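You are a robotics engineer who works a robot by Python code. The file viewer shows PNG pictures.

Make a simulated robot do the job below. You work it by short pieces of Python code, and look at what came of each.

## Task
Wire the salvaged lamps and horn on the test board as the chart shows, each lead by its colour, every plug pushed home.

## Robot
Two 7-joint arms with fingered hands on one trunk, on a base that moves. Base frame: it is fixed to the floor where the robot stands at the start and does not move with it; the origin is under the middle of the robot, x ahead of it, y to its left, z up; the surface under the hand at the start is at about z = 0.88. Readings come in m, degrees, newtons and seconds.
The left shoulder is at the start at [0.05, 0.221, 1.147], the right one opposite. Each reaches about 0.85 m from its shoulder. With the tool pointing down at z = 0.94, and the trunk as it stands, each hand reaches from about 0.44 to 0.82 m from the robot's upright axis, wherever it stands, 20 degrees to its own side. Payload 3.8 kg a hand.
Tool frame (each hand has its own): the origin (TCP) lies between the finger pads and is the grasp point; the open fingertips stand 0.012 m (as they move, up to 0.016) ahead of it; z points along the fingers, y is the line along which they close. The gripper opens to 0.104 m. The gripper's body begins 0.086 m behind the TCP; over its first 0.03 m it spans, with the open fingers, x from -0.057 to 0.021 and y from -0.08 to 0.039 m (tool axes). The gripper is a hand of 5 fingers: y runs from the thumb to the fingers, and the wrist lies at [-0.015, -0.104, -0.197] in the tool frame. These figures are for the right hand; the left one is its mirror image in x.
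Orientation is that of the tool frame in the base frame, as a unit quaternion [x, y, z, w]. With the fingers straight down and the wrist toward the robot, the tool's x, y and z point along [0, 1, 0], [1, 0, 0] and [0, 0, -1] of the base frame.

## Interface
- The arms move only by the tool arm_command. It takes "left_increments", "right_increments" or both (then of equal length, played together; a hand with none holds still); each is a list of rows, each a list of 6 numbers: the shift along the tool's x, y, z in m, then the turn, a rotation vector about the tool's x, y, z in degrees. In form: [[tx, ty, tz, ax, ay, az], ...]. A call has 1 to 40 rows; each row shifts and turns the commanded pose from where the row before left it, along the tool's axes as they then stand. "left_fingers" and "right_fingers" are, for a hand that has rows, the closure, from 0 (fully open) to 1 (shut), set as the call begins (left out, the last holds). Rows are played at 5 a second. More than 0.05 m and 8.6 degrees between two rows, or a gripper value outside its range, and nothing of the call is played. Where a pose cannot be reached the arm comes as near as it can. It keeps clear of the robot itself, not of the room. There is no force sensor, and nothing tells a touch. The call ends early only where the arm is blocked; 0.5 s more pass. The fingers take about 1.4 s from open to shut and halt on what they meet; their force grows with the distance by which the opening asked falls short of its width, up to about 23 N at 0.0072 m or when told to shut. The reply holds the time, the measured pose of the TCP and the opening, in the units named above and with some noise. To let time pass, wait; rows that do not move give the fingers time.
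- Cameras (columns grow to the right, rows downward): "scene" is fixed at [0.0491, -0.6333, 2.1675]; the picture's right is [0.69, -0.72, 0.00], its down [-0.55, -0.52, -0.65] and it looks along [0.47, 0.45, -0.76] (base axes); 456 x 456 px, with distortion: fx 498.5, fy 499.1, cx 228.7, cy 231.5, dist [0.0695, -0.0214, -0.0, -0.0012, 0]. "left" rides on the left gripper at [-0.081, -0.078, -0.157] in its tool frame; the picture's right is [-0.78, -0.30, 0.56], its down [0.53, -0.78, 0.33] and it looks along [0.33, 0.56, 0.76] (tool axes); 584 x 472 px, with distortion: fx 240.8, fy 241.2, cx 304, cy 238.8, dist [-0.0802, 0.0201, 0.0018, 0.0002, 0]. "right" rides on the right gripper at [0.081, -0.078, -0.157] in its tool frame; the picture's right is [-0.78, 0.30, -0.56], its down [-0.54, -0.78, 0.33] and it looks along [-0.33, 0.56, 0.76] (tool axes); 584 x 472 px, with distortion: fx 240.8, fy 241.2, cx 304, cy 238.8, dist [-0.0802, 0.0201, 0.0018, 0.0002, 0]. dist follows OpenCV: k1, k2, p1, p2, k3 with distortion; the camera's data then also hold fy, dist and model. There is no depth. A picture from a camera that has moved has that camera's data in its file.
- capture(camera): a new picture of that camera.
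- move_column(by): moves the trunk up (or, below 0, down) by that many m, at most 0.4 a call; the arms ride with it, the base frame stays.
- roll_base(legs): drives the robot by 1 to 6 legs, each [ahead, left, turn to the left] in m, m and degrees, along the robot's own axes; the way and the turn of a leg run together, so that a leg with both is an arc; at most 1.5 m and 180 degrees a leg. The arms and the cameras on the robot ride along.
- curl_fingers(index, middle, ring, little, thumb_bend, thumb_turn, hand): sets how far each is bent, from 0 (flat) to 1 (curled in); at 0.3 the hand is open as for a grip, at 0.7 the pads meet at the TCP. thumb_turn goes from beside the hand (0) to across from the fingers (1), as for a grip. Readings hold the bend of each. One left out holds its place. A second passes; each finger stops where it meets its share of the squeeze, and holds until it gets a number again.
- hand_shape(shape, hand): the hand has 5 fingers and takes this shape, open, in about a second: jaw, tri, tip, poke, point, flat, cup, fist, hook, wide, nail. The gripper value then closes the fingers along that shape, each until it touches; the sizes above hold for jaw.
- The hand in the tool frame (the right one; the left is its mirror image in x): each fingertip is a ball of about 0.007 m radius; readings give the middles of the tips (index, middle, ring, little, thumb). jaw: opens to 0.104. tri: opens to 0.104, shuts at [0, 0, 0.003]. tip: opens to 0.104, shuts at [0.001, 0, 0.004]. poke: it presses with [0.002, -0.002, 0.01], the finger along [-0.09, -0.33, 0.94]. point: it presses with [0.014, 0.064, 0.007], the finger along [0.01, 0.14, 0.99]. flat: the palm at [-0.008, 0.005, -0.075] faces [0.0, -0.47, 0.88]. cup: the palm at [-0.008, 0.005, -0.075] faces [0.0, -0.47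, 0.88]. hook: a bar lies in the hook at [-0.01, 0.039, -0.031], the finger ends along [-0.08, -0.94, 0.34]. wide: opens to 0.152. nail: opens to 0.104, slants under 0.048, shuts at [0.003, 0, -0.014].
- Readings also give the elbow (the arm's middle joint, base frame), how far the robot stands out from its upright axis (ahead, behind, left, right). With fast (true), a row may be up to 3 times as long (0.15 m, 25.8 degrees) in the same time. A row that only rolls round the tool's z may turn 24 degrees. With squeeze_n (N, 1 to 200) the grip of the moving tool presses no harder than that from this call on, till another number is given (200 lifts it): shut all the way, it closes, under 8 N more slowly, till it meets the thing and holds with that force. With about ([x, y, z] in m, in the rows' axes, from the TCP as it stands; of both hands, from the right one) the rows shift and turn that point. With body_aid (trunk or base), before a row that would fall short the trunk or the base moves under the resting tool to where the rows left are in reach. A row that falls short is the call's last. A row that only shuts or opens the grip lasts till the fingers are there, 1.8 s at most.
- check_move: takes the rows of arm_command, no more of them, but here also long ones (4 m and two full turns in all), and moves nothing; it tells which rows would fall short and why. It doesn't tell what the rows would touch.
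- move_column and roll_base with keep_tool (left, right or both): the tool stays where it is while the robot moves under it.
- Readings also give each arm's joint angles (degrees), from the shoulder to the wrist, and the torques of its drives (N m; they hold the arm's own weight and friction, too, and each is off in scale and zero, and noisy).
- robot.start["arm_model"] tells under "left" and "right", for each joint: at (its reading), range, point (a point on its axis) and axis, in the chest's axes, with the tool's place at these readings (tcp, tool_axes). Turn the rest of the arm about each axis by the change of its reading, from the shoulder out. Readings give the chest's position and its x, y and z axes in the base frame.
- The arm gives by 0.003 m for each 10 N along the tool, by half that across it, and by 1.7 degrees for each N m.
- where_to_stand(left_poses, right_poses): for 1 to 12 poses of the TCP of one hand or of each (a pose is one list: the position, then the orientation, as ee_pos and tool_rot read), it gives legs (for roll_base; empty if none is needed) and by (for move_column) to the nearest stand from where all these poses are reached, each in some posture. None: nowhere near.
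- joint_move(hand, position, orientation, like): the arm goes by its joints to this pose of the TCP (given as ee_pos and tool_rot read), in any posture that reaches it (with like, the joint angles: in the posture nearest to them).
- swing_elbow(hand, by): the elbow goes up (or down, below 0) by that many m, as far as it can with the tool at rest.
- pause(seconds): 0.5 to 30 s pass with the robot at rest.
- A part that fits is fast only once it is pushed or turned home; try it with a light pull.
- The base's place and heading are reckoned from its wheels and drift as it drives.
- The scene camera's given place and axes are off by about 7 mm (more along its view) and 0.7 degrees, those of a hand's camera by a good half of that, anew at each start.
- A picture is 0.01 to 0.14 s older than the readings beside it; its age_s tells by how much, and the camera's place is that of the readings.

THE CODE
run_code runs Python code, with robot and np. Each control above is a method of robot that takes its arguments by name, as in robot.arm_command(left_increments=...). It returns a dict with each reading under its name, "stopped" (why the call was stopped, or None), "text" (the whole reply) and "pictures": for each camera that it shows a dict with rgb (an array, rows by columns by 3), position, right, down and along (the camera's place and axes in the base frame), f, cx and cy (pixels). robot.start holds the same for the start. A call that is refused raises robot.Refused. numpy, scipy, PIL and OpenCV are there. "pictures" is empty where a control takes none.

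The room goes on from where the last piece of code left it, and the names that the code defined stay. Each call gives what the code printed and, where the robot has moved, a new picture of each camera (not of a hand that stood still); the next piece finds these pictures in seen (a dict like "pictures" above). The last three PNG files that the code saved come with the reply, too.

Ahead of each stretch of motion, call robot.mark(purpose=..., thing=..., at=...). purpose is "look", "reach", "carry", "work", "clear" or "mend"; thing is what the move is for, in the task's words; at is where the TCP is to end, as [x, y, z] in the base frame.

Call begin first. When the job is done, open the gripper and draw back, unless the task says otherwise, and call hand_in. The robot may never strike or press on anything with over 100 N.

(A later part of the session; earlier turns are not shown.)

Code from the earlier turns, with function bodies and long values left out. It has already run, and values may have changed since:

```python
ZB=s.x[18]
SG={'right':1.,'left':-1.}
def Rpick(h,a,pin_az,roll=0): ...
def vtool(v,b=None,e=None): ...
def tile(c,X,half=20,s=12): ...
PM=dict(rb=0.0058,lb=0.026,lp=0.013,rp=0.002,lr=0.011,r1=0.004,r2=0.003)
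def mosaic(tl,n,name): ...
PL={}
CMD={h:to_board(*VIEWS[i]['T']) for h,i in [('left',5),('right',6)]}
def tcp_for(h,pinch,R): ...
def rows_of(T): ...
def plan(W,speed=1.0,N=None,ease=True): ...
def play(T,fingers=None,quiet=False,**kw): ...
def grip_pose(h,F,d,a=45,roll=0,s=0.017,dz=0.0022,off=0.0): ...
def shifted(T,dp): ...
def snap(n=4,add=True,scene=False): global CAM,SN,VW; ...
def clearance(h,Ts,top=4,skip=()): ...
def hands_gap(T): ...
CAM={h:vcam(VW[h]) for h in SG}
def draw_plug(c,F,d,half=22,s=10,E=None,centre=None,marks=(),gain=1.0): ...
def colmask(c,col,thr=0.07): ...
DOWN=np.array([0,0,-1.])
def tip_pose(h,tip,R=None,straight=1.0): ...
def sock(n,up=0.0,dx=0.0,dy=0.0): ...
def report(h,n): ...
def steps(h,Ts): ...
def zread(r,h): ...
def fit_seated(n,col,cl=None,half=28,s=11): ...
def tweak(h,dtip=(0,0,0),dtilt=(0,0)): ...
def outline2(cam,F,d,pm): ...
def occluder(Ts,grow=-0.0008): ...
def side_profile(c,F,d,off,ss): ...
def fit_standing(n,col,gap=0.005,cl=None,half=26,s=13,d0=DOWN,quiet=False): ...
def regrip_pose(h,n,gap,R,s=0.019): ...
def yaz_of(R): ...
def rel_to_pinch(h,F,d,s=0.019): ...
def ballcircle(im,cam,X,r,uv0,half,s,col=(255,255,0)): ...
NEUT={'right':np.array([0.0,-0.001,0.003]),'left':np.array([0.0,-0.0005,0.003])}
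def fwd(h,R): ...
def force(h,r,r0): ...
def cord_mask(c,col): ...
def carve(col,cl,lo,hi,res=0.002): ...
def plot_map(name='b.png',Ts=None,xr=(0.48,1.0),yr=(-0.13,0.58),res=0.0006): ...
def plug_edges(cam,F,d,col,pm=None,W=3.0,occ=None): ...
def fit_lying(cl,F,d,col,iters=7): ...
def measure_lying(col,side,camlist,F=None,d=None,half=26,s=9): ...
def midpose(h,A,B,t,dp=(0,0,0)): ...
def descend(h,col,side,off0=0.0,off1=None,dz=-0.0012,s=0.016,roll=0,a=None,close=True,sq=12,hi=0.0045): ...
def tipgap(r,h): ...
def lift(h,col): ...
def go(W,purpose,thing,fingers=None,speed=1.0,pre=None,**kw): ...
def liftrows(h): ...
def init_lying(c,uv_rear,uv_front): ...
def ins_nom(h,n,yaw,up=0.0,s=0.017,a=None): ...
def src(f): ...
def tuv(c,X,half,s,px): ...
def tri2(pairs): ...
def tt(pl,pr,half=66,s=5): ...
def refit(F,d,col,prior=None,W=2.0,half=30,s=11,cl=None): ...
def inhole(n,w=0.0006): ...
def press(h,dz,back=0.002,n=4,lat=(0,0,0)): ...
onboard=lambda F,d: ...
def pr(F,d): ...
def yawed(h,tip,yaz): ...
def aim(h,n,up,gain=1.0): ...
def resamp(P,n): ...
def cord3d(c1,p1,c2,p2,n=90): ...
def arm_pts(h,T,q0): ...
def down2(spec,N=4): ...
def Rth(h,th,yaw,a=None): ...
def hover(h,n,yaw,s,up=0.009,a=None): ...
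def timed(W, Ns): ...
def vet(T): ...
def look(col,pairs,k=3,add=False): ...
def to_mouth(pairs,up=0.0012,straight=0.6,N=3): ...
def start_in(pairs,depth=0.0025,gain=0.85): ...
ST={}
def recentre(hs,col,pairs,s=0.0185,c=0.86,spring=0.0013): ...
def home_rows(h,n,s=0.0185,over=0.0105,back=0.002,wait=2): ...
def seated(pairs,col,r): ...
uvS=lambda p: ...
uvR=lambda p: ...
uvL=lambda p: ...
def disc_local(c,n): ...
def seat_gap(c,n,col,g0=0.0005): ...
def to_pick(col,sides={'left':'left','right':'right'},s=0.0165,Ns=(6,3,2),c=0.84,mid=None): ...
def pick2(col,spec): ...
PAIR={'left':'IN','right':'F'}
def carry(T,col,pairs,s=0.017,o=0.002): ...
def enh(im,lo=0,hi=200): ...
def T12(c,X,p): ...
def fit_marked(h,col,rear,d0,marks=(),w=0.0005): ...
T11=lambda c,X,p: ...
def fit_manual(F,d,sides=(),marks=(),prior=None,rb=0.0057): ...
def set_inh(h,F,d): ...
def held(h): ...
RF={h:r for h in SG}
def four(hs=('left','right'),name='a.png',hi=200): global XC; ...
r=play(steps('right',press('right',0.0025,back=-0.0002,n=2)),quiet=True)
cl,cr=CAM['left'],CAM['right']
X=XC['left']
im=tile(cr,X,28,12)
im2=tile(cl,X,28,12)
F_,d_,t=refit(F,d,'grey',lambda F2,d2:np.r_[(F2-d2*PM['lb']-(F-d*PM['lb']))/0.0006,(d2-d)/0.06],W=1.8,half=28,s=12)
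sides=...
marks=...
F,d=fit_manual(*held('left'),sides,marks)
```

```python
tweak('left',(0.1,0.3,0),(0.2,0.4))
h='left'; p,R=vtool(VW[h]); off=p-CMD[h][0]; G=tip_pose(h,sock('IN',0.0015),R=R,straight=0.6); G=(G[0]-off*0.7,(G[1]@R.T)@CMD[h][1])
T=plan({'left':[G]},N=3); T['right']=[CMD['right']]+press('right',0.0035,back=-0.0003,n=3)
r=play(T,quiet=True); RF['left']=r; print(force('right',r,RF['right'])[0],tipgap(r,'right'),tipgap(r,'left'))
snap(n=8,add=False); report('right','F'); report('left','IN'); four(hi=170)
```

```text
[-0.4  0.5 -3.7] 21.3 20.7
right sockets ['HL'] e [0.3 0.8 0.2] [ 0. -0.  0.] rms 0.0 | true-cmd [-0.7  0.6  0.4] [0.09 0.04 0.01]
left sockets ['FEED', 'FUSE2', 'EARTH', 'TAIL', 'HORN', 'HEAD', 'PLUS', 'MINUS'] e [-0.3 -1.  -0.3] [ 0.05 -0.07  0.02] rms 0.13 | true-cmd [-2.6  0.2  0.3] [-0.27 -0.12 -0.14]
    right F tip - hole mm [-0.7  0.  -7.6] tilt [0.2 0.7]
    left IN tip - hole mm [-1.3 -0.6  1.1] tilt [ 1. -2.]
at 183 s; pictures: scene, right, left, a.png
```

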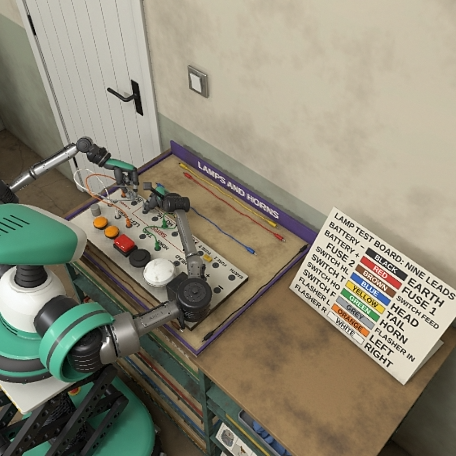

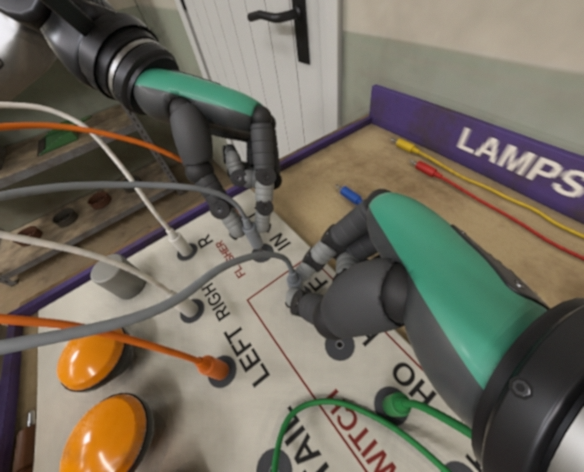

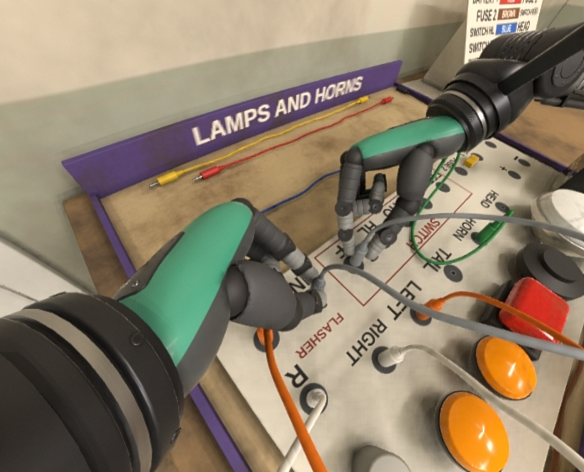

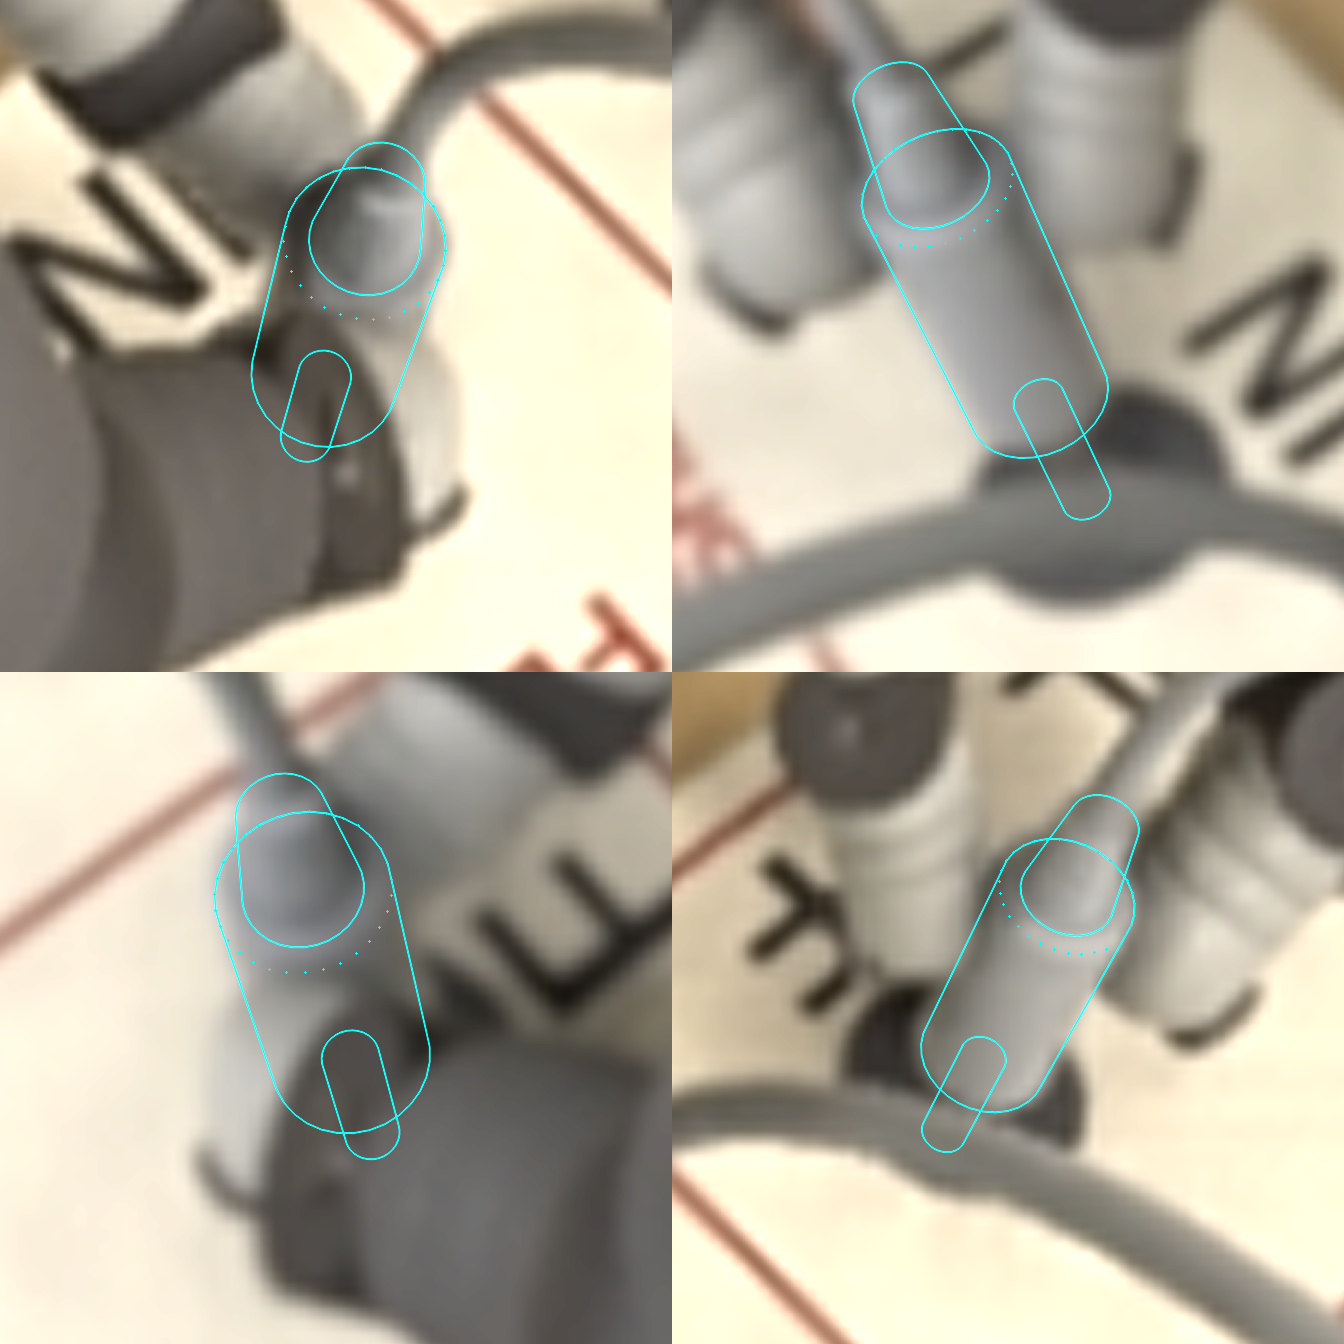

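```python
r=start_in({'left':'IN'},depth=0.0028,gain=0.95); snap(n=8,add=False); report('left','IN'); four(('left',),hi=170)
```

```text
{'left': ([-0.2, -0.3, -1.0], 20.7)}
right sockets ['HL'] e [0.2 0.8 0.2] [ 0.01 -0.    0.  ] rms 0.0 | true-cmd [-0.7  0.5  0.3] [ 0.13  0.04 -0.08]
left sockets ['FEED', 'FUSE2', 'EARTH', 'TAIL', 'HORN', 'PLUS', 'MINUS'] e [-0.7 -1.1 -0.7] [ 0.11 -0.    0.01] rms 0.14 | true-cmd [-2.9  0.1  0.3] [-0.26 -0.09 -0.15]
    left IN tip - hole mm [-0.4 -0.1 -2.8] tilt [ 1. -2.]
at 184 s; pictures: scene, left, a.png
```

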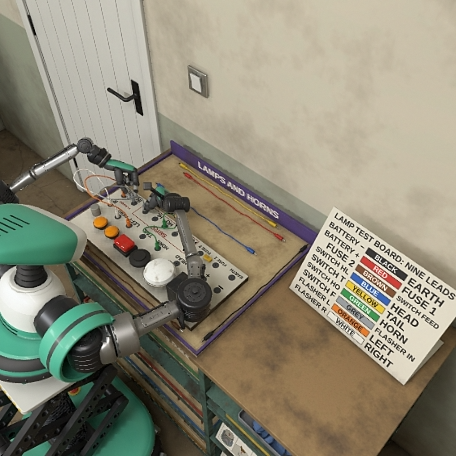

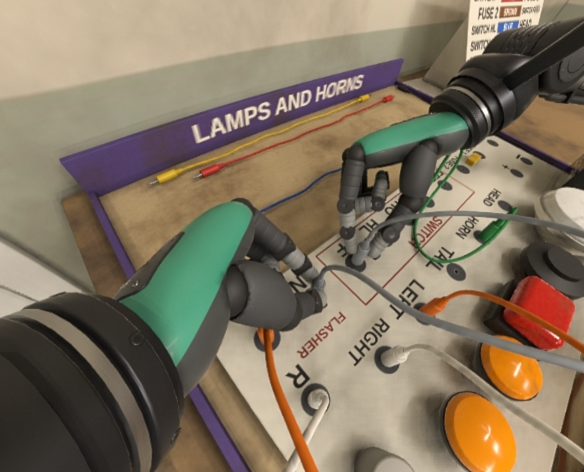

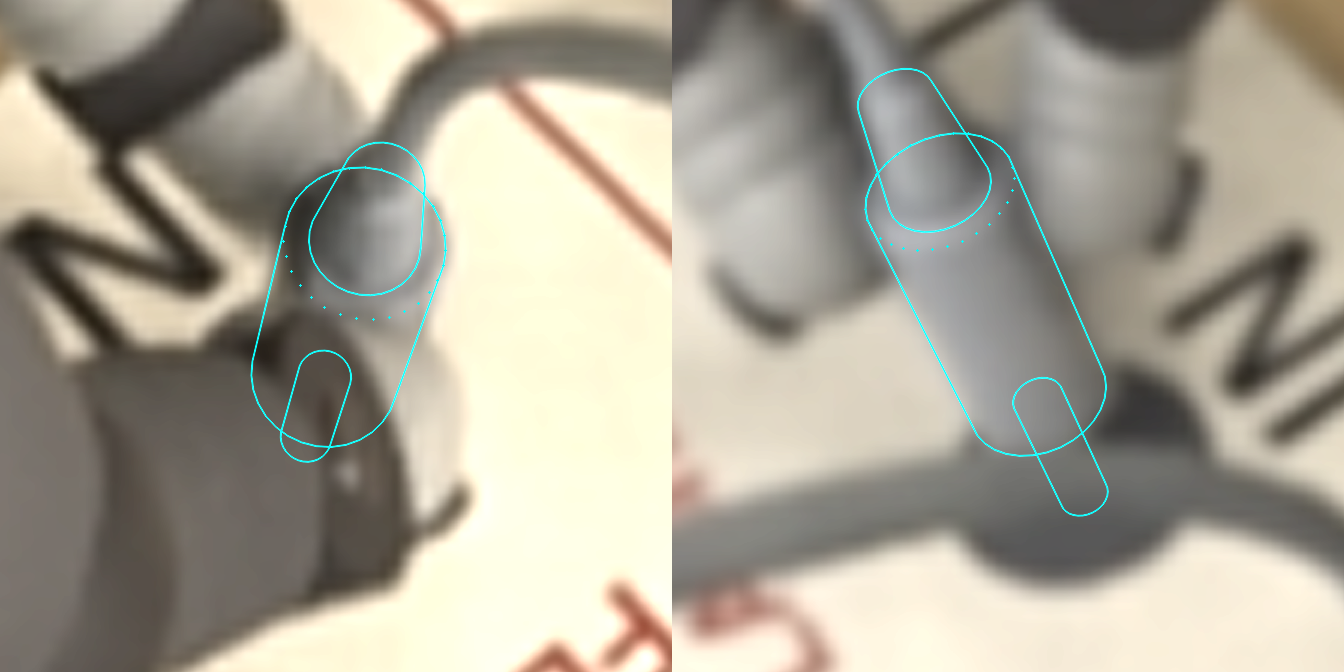

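```python
r=play(steps('left',press('left',0.0062,back=-0.0006,n=3)),quiet=True); print(force('left',r,RF['left'])[0],tipgap(r,'left'))
snap(n=8,add=False); report('left','IN'); report('right','F'); four(hi=170)
```

```text
[-0.  -0.6 -2.9] 20.2
right sockets ['HL'] e [0.1 0.9 0.2] [ 0.01 -0.    0.  ] rms 0.0 | true-cmd [-1.1  0.5  0.6] [0.15 0.01 0.05]
left sockets ['FEED', 'FUSE2', 'EARTH', 'TAIL', 'HORN', 'PLUS', 'MINUS'] e [-0.7 -0.7 -0.8] [ 0.09  0.02 -0.  ] rms 0.13 | true-cmd [-1.5  0.1  1.7] [ 0.1   0.1  -0.11]
    left IN tip - hole mm [ 0.6 -0.4 -7.6] tilt [ 0.8 -1.6]
    right F tip - hole mm [-1.1 -0.1 -7.4] tilt [0.2 0.8]
at 186 s; pictures: scene, left, a.png
```

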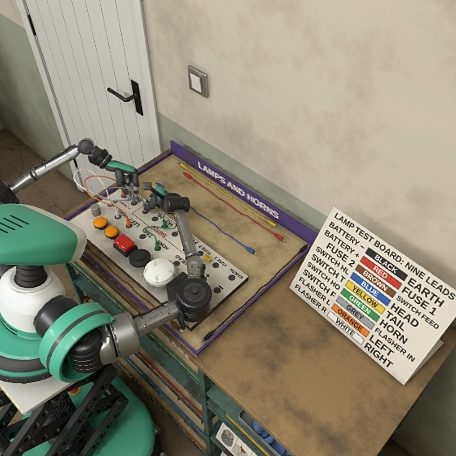

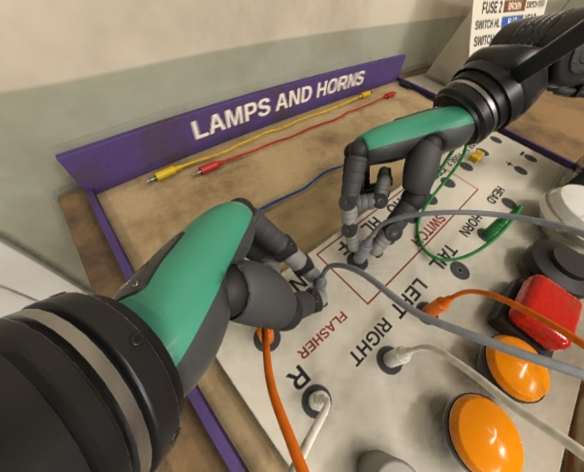

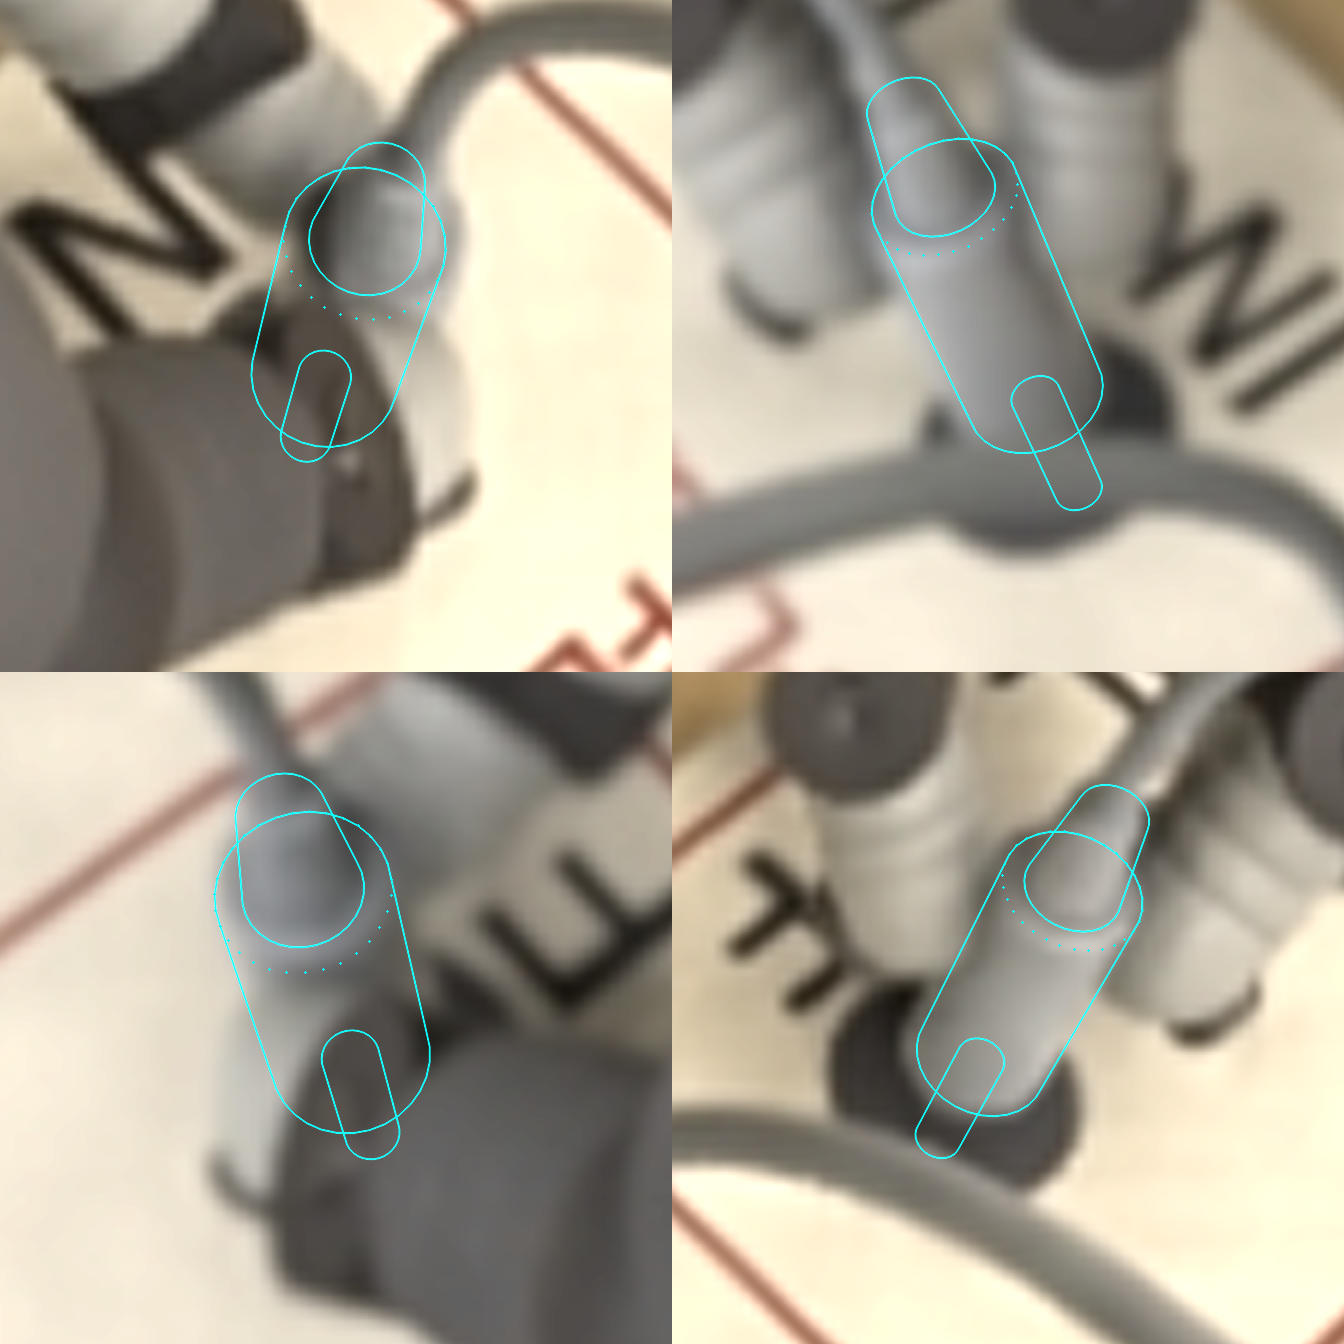

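```python
def recentre(hs,col,pairs,s=0.0185,c=0.86,spring=0.0013,fit=True,bias=0.0):
    T={}
    for h in hs:
        F,d=ST[h]; p,R=vtool(VW[h]); X=F-d*s-(p+R@NEUT[h]); G=shifted(CMD[h],X+[0,0,spring]+fwd(h,R)*bias)
        T[h]=[CMD[h],CMD[h],midpose(h,CMD[h],G,0.5),G]
    r=play(T,{h:c for h in hs},quiet=True); snap(add=False); tl=[]
    for h in hs:
        RF[h]=r; n=pairs[h]; F,d=ST[h]
        if fit: F,d,t=refit(F,d,col,inhole(n,0.0003))
        else: t=[enh(draw_plug(CAM[c_],F,d,30,11),hi=180) for c_ in ('left','right')]
        tl+=t; ST[h]=(F,d); print('   gap',round((F[2]-ZB)*1e3,1),'tips',tipgap(r,h)); rel_to_pinch(h,F,d,s)
    mosaic(tl,2,'a.png'); return r
ST={h:(sock(n,0.0067),DOWN) for h,n in PAIR.items()}
r=recentre(['left','right'],'grey',PAIR,fit=False)
```

```text
right sockets [] e [0. 0. 0.] [0. 0. 0.] rms None | true-cmd [ 0.3  0.1 -0.8] [-0.01  0.1   0.03]
left sockets ['FEED', 'FUSE2', 'EARTH', 'TAIL', 'HORN', 'PLUS'] e [-0.6 -0.4 -0.1] [ 0.07  0.02 -0.09] rms 0.05 | true-cmd [-0.4  0.4  1.2] [ 0.17  0.16 -0.17]
   gap 6.7 tips 31.7
   plug rel. to pads mm: along 0.8 y -0.9 outward 0.8
   gap 6.7 tips 30.2
   plug rel. to pads mm: along -0.1 y -1.0 outward 1.1
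at 188 s; pictures: scene, right, left, a.png
```

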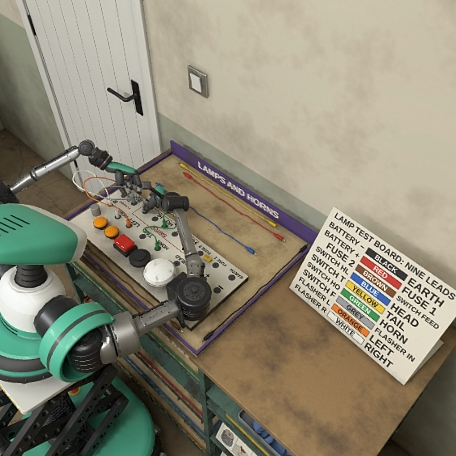

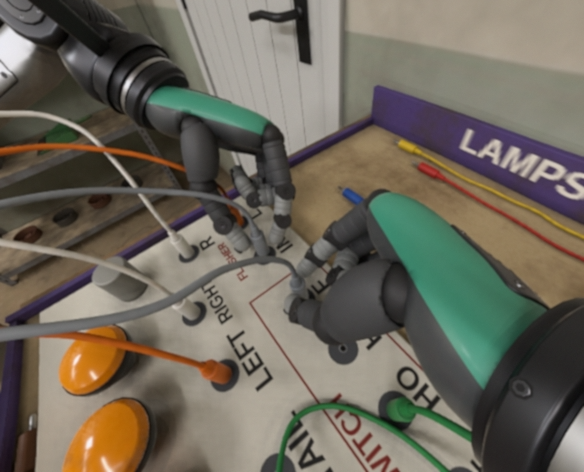

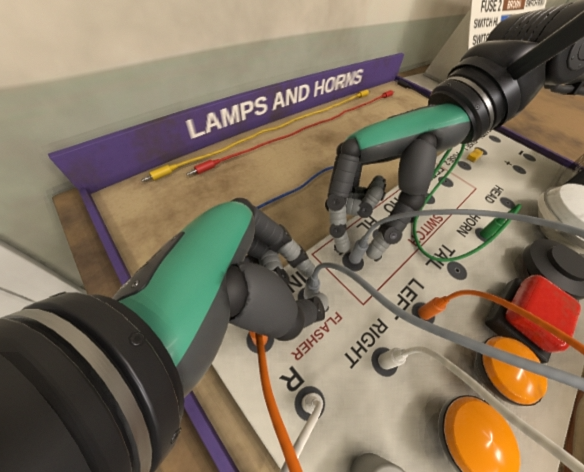

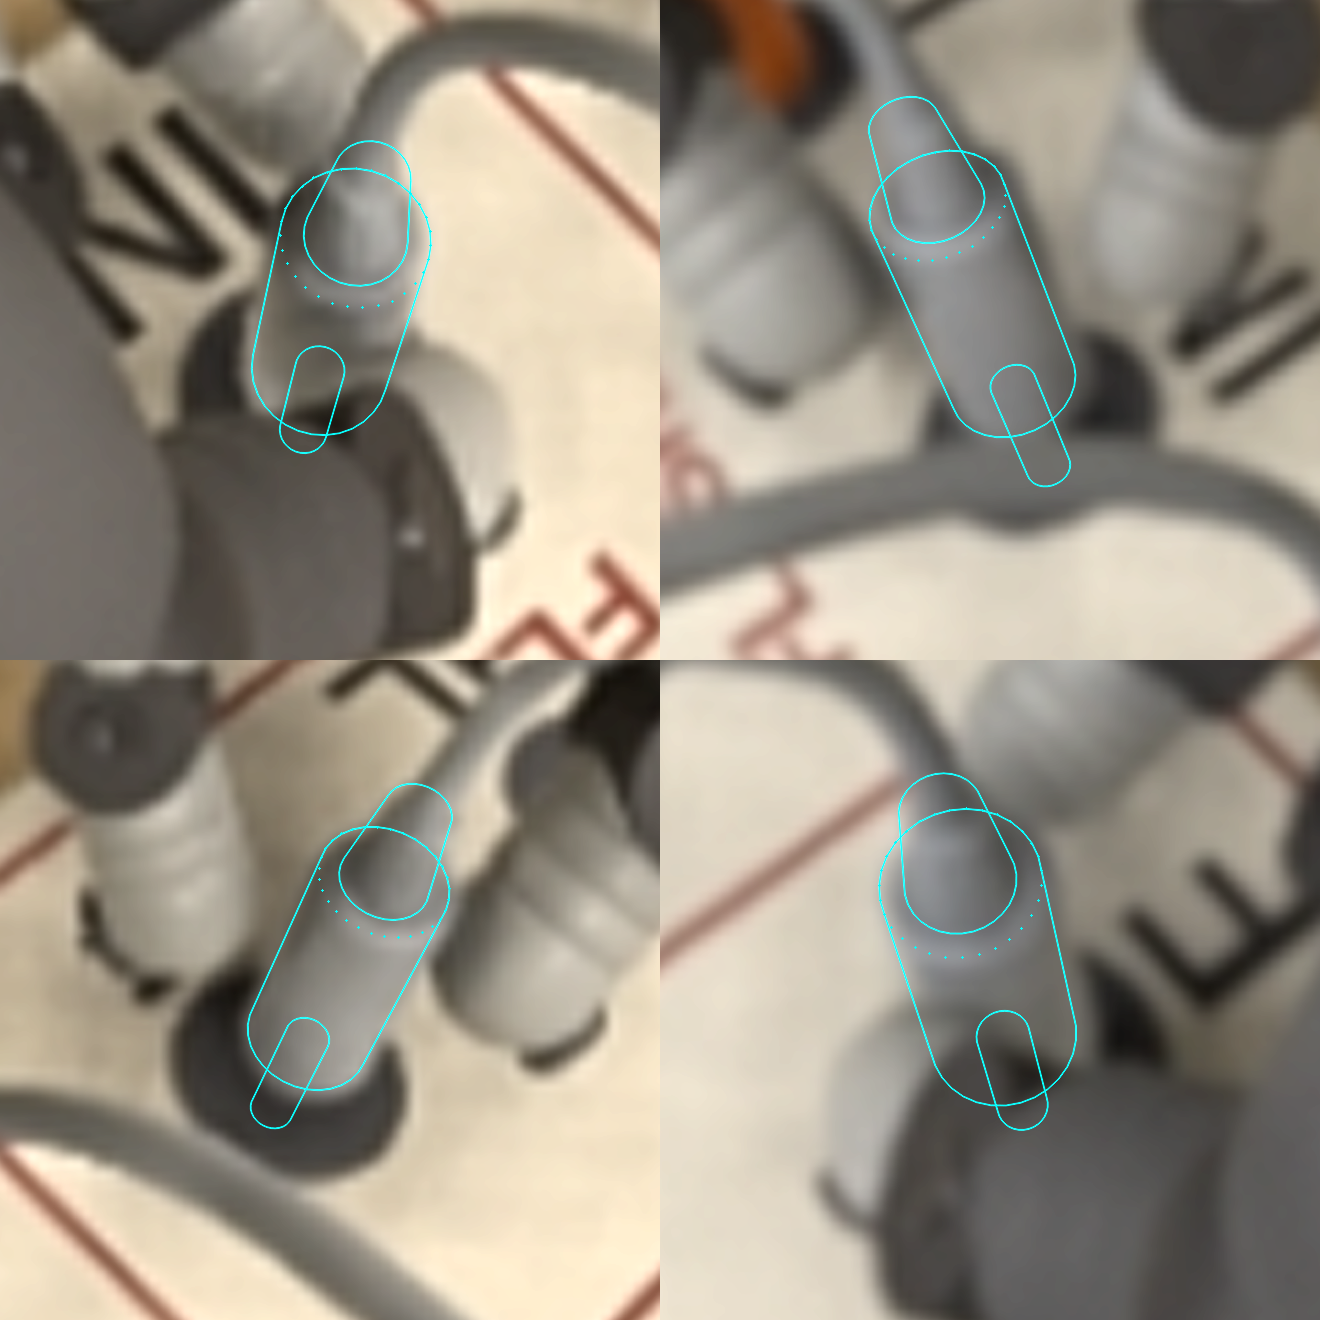

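```python
T={h:[CMD[h]]+home_rows(h,n,back=0.0015) for h,n in PAIR.items()}
r=play(T,{h:1.0 for h in PAIR},squeeze_n=20,quiet=True)
def seated2(pairs,r,hi=180):
    snap(add=False); tl=[]
    for h,n in pairs.items():
        tl+=[enh(draw_plug(CAM[c_],sock(n),DOWN,30,11),hi=hi) for c_ in ('left','right')]
        print('  ',n,'tips',tipgap(r,h),'force',force(h,r,RF[h])[0]); rel_to_pinch(h,sock(n),DOWN,0.0185)
    mosaic(tl,2,'a.png')
seated2(PAIR,r)
```

```text
right sockets [] e [0. 0. 0.] [0. 0. 0.] rms None | true-cmd [-1.4  1.2  7.2] [ 0.68 -0.36  0.05]
left sockets ['FEED', 'FUSE2', 'EARTH', 'TAIL', 'HORN', 'HEAD', 'PLUS', 'MINUS'] e [ 0.3 -1.2 -1. ] [ 0.03  0.03 -0.02] rms 0.11 | true-cmd [-2.1 -2.   8.7] [-0.33 -0.38 -0.03]
   IN tips 20.2 force [ -0.8   1.2 -14.7]
   plug rel. to pads mm: along -2.2 y 0.5 outward -0.7
   F tips 20.5 force [ -1.3  -3.7 -13.5]
   plug rel. to pads mm: along -2.6 y 0.8 outward 0.7
at 190 s; pictures: scene, right, left, a.png
```

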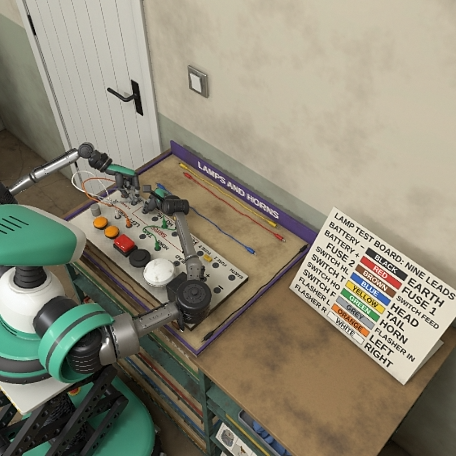

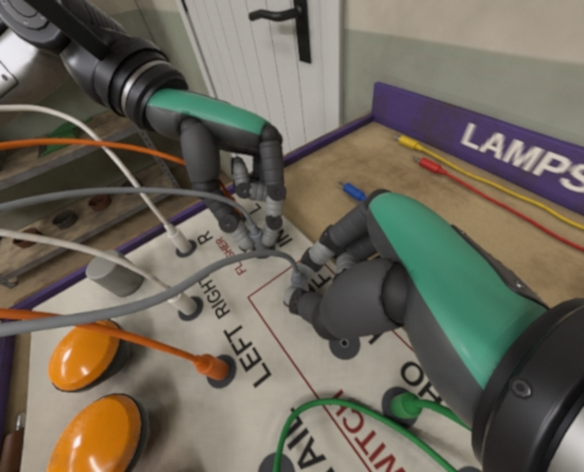

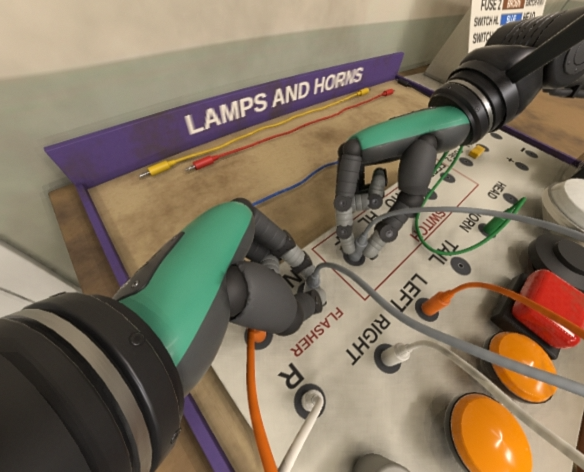

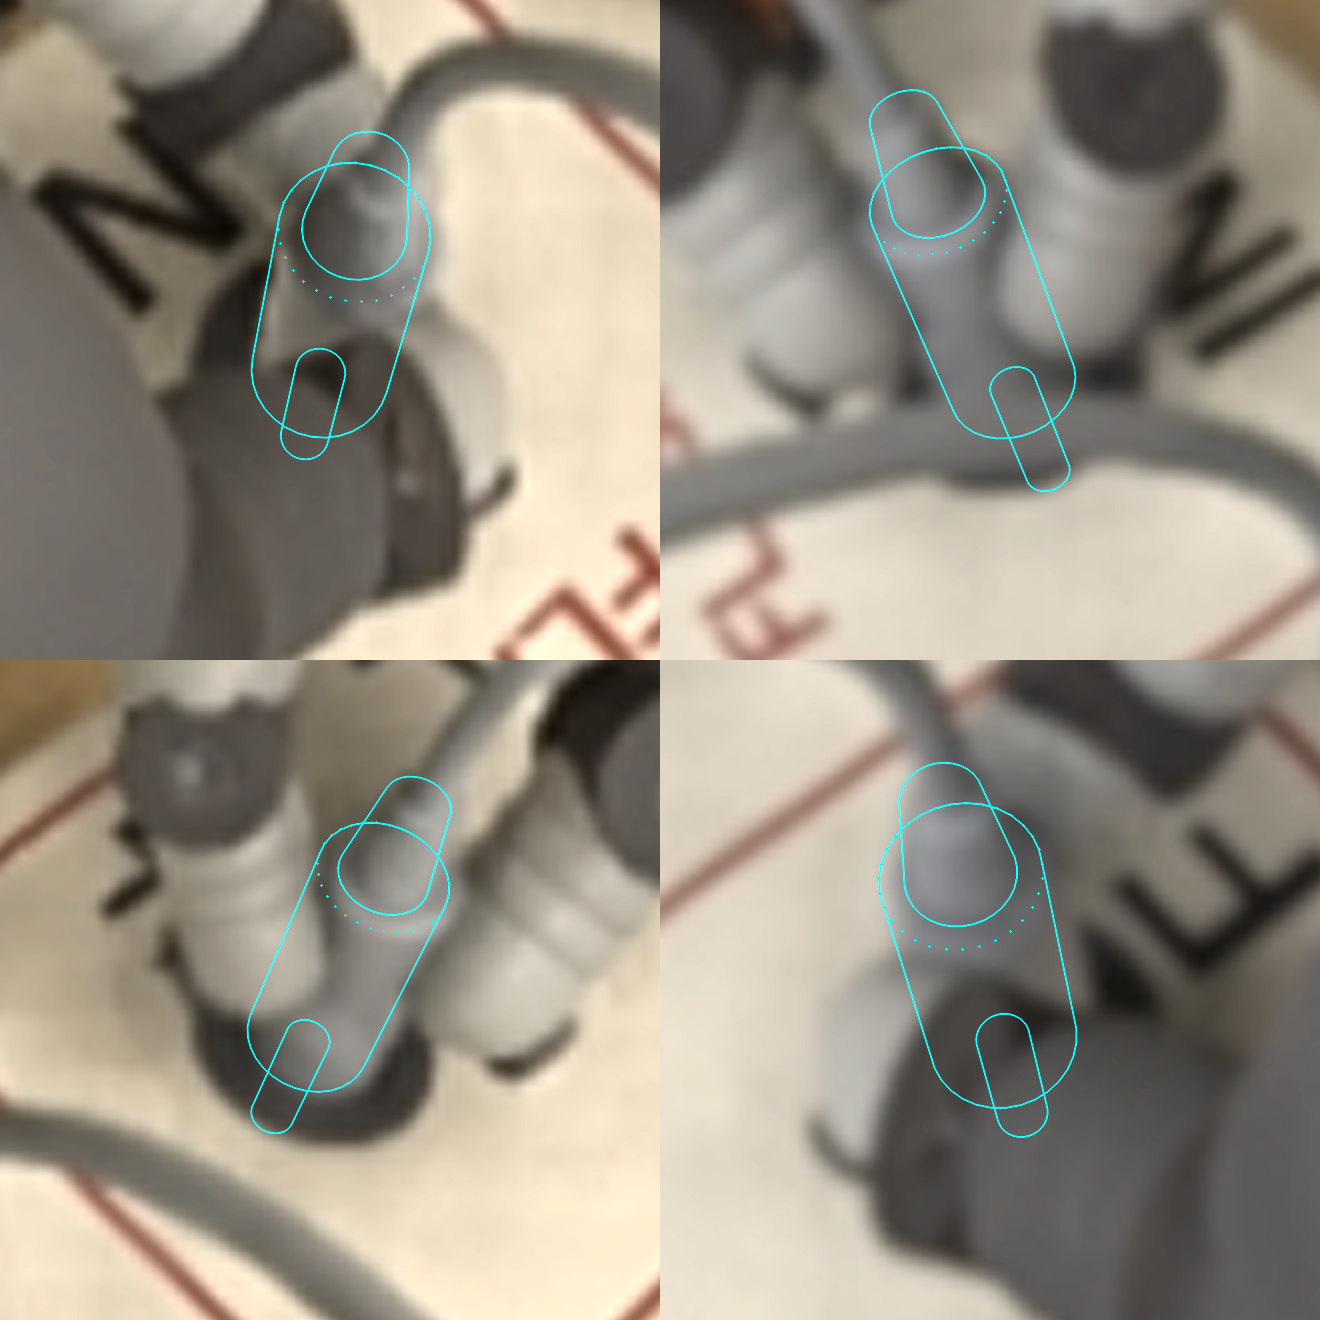

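```python
def pull(hs,dz=0.012,back=0.0015):
    T={}
    for h in hs:
        P=CMD[h]; f_=fwd(h,P[1]); T[h]=[P,shifted(P,f_*back*0.5+[0,0,dz*0.55]),shifted(P,f_*back+[0,0,dz])]
    return play(T,quiet=True)
r=pull(['left','right'],0.012,0.001); seated2(PAIR,r)
```

```text
right sockets [] e [0. 0. 0.] [0. 0. 0.] rms None | true-cmd [-1.   0.5 -2.5] [ 0.02 -0.07  0.08]
left sockets ['FEED', 'FUSE2', 'EARTH', 'LEFT', 'TAIL', 'HORN', 'HEAD', 'PLUS', 'MINUS'] e [ 0.2 -0.4 -0.3] [ 0.01  0.05 -0.01] rms 0.13 | true-cmd [-1.6 -1.  -1.2] [ 0.08  0.18 -0.13]
   IN tips 20.0 force [0.4 2.  0.1]
   plug rel. to pads mm: along -0.1 y 0.5 outward -0.5
   F tips 21.1 force [-0.9 -2.2 -0.2]
   plug rel. to pads mm: along -0.3 y 0.9 outward 0.6
at 191 s; pictures: scene, a.png
```

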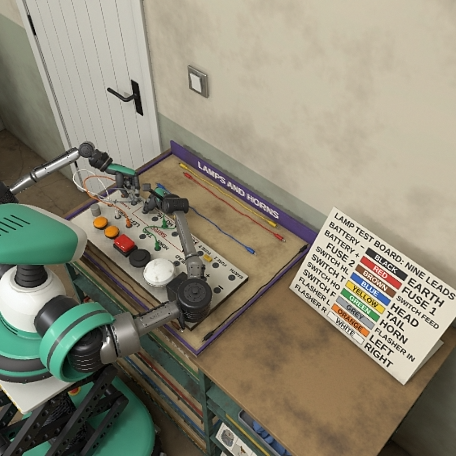

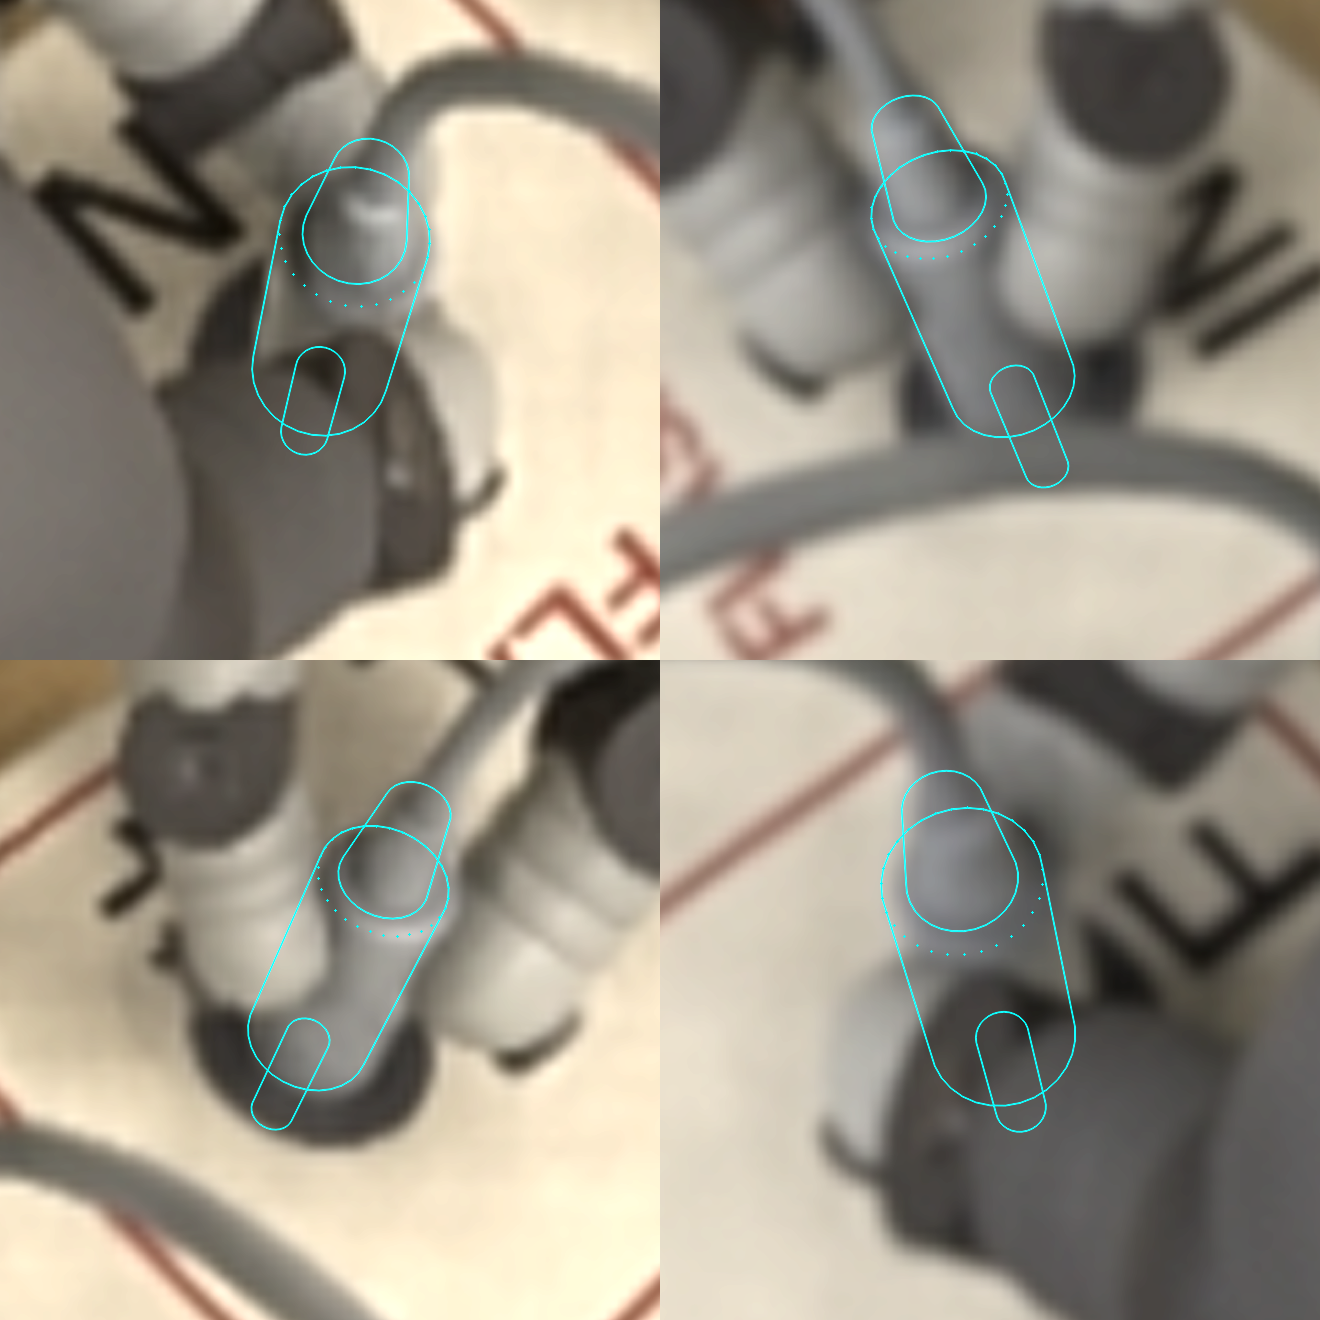

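```python
r=play({h:[CMD[h],shifted(CMD[h],[0,0,0.0025])] for h in SG},quiet=True); seated2(PAIR,r)
cl,cr=CAM['left'],CAM['right']
for col in ('red','yellow'):
    for sd in ('left','right'): print(col,sd,PL[col,sd][0])
PLf=CMD['left']; PR=CMD['right']
for a in (42,50):
    GL=grip_pose('left',*PL['red','left'],a=a,roll=1,dz=-0.003,s=0.0165); GR=grip_pose('right',*PL['red','right'],a=a,roll=1,dz=-0.003,s=0.0165)
    print(a,clearance('left',GL,3),clearance('right',GR,3),hands_gap({'left':[GL],'right':[GR]}))
    W={'left':[shifted(PLf,[0.005,0,0.07]),tcp_for('left',[0.86,0.47,1.04],Rpick('left',80,84)),shifted(GL,[-0.008,0,0.1]),GL],
       'right':[shifted(PR,[0.005,-0.01,0.07]),tcp_for('right',[0.84,0.12,1.04],Rpick('right',86,-86)),shifted(GR,[-0.008,0,0.1]),GR]}
    T=timed(W,[3,9,7,5]); print(robot.check_move(**{h+'_increments':rows_of(t) for h,t in T.items()})['text'])
```

```text
right sockets [] e [0. 0. 0.] [0. 0. 0.] rms None | true-cmd [-1.9 -0.1 -4. ] [-0.07  0.09  0.03]
left sockets ['FEED', 'FUSE2', 'EARTH', 'LEFT', 'TAIL', 'HORN', 'HEAD', 'PLUS', 'MINUS'] e [-0.9 -1.4  0.3] [ 0.   -0.02  0.01] rms 0.13 | true-cmd [-1.7 -2.7 -1.3] [-0.    0.22 -0.23]
   IN tips 19.4 force [2.9 3.5 0. ]
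   plug rel. to pads mm: along 2.3 y 0.0 outward -2.2
   F tips 20.2 force [-0.4 -1.7  6. ]
   plug rel. to pads mm: along 0.8 y 2.0 outward 0.5
red left [0.9544 0.4439 0.8969]
red right [ 0.9551 -0.0239  0.8966]
yellow left [0.9799 0.4958 0.897 ]
yellow right [0.9879 0.0285 0.8966]
42 [(-4, 'tray', 'thumb'), (8, 'wall', 'index'), (40, 'room', 'index')] [(-4, 'tray', 'thumb'), (8, 'wall', 'index'), (40, 'room', 'index')] (0.033, 0, 'camera', 'camera')
left hand would fall short: row 19 (row 19: the arm is stretched; short by 0.011 m and 5.0 degrees; the last pose is in reach with the trunk moved by -0.05 m; with body_aid the robot looks for a place from which the rows are in reach)
left fingertips at the last pose, as now bent (base frame): [[0.962, 0.422, 0.894], [0.952, 0.381, 0.943], [0.95, 0.388, 0.96], [0.948, 0.392, 0.972], [0.944, 0.424, 0.899]]
right fingertips at the last pose, as now bent (base frame): [[0.966, -0.008, 0.894], [0.952, 0.033, 0.943], [0.949, 0.027, 0.96], [0.948, 0.022, 0.972], [0.946, -0.009, 0.896]]
50 [(-3, 'tray', 'thumb'), (8, 'wall', 'index'), (40, 'room', 'index')] [(-3, 'tray', 'thumb'), (8, 'wall', 'index'), (40, 'room', 'index')] (0.051, 0, 'camera', 'camera')
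left hand would fall short: row 19 (row 19: the arm is stretched; short by 0.006 m and 2.0 degrees; the last pose is in reach with the trunk moved by -0.05 m; with body_aid the robot looks for a place from which the rows are in reach)
left fingertips at the last pose, as now bent (base frame): [[0.963, 0.422, 0.894], [0.952, 0.389, 0.949], [0.95, 0.397, 0.965], [0.948, 0.403, 0.976], [0.944, 0.425, 0.899]]
right fingertips at the last pose, as now bent (base frame): [[0.966, -0.008, 0.895], [0.951, 0.026, 0.948], [0.949, 0.017, 0.964], [0.948, 0.011, 0.975], [0.946, -0.009, 0.896]]
at 192 s; pictures: scene, a.png
```

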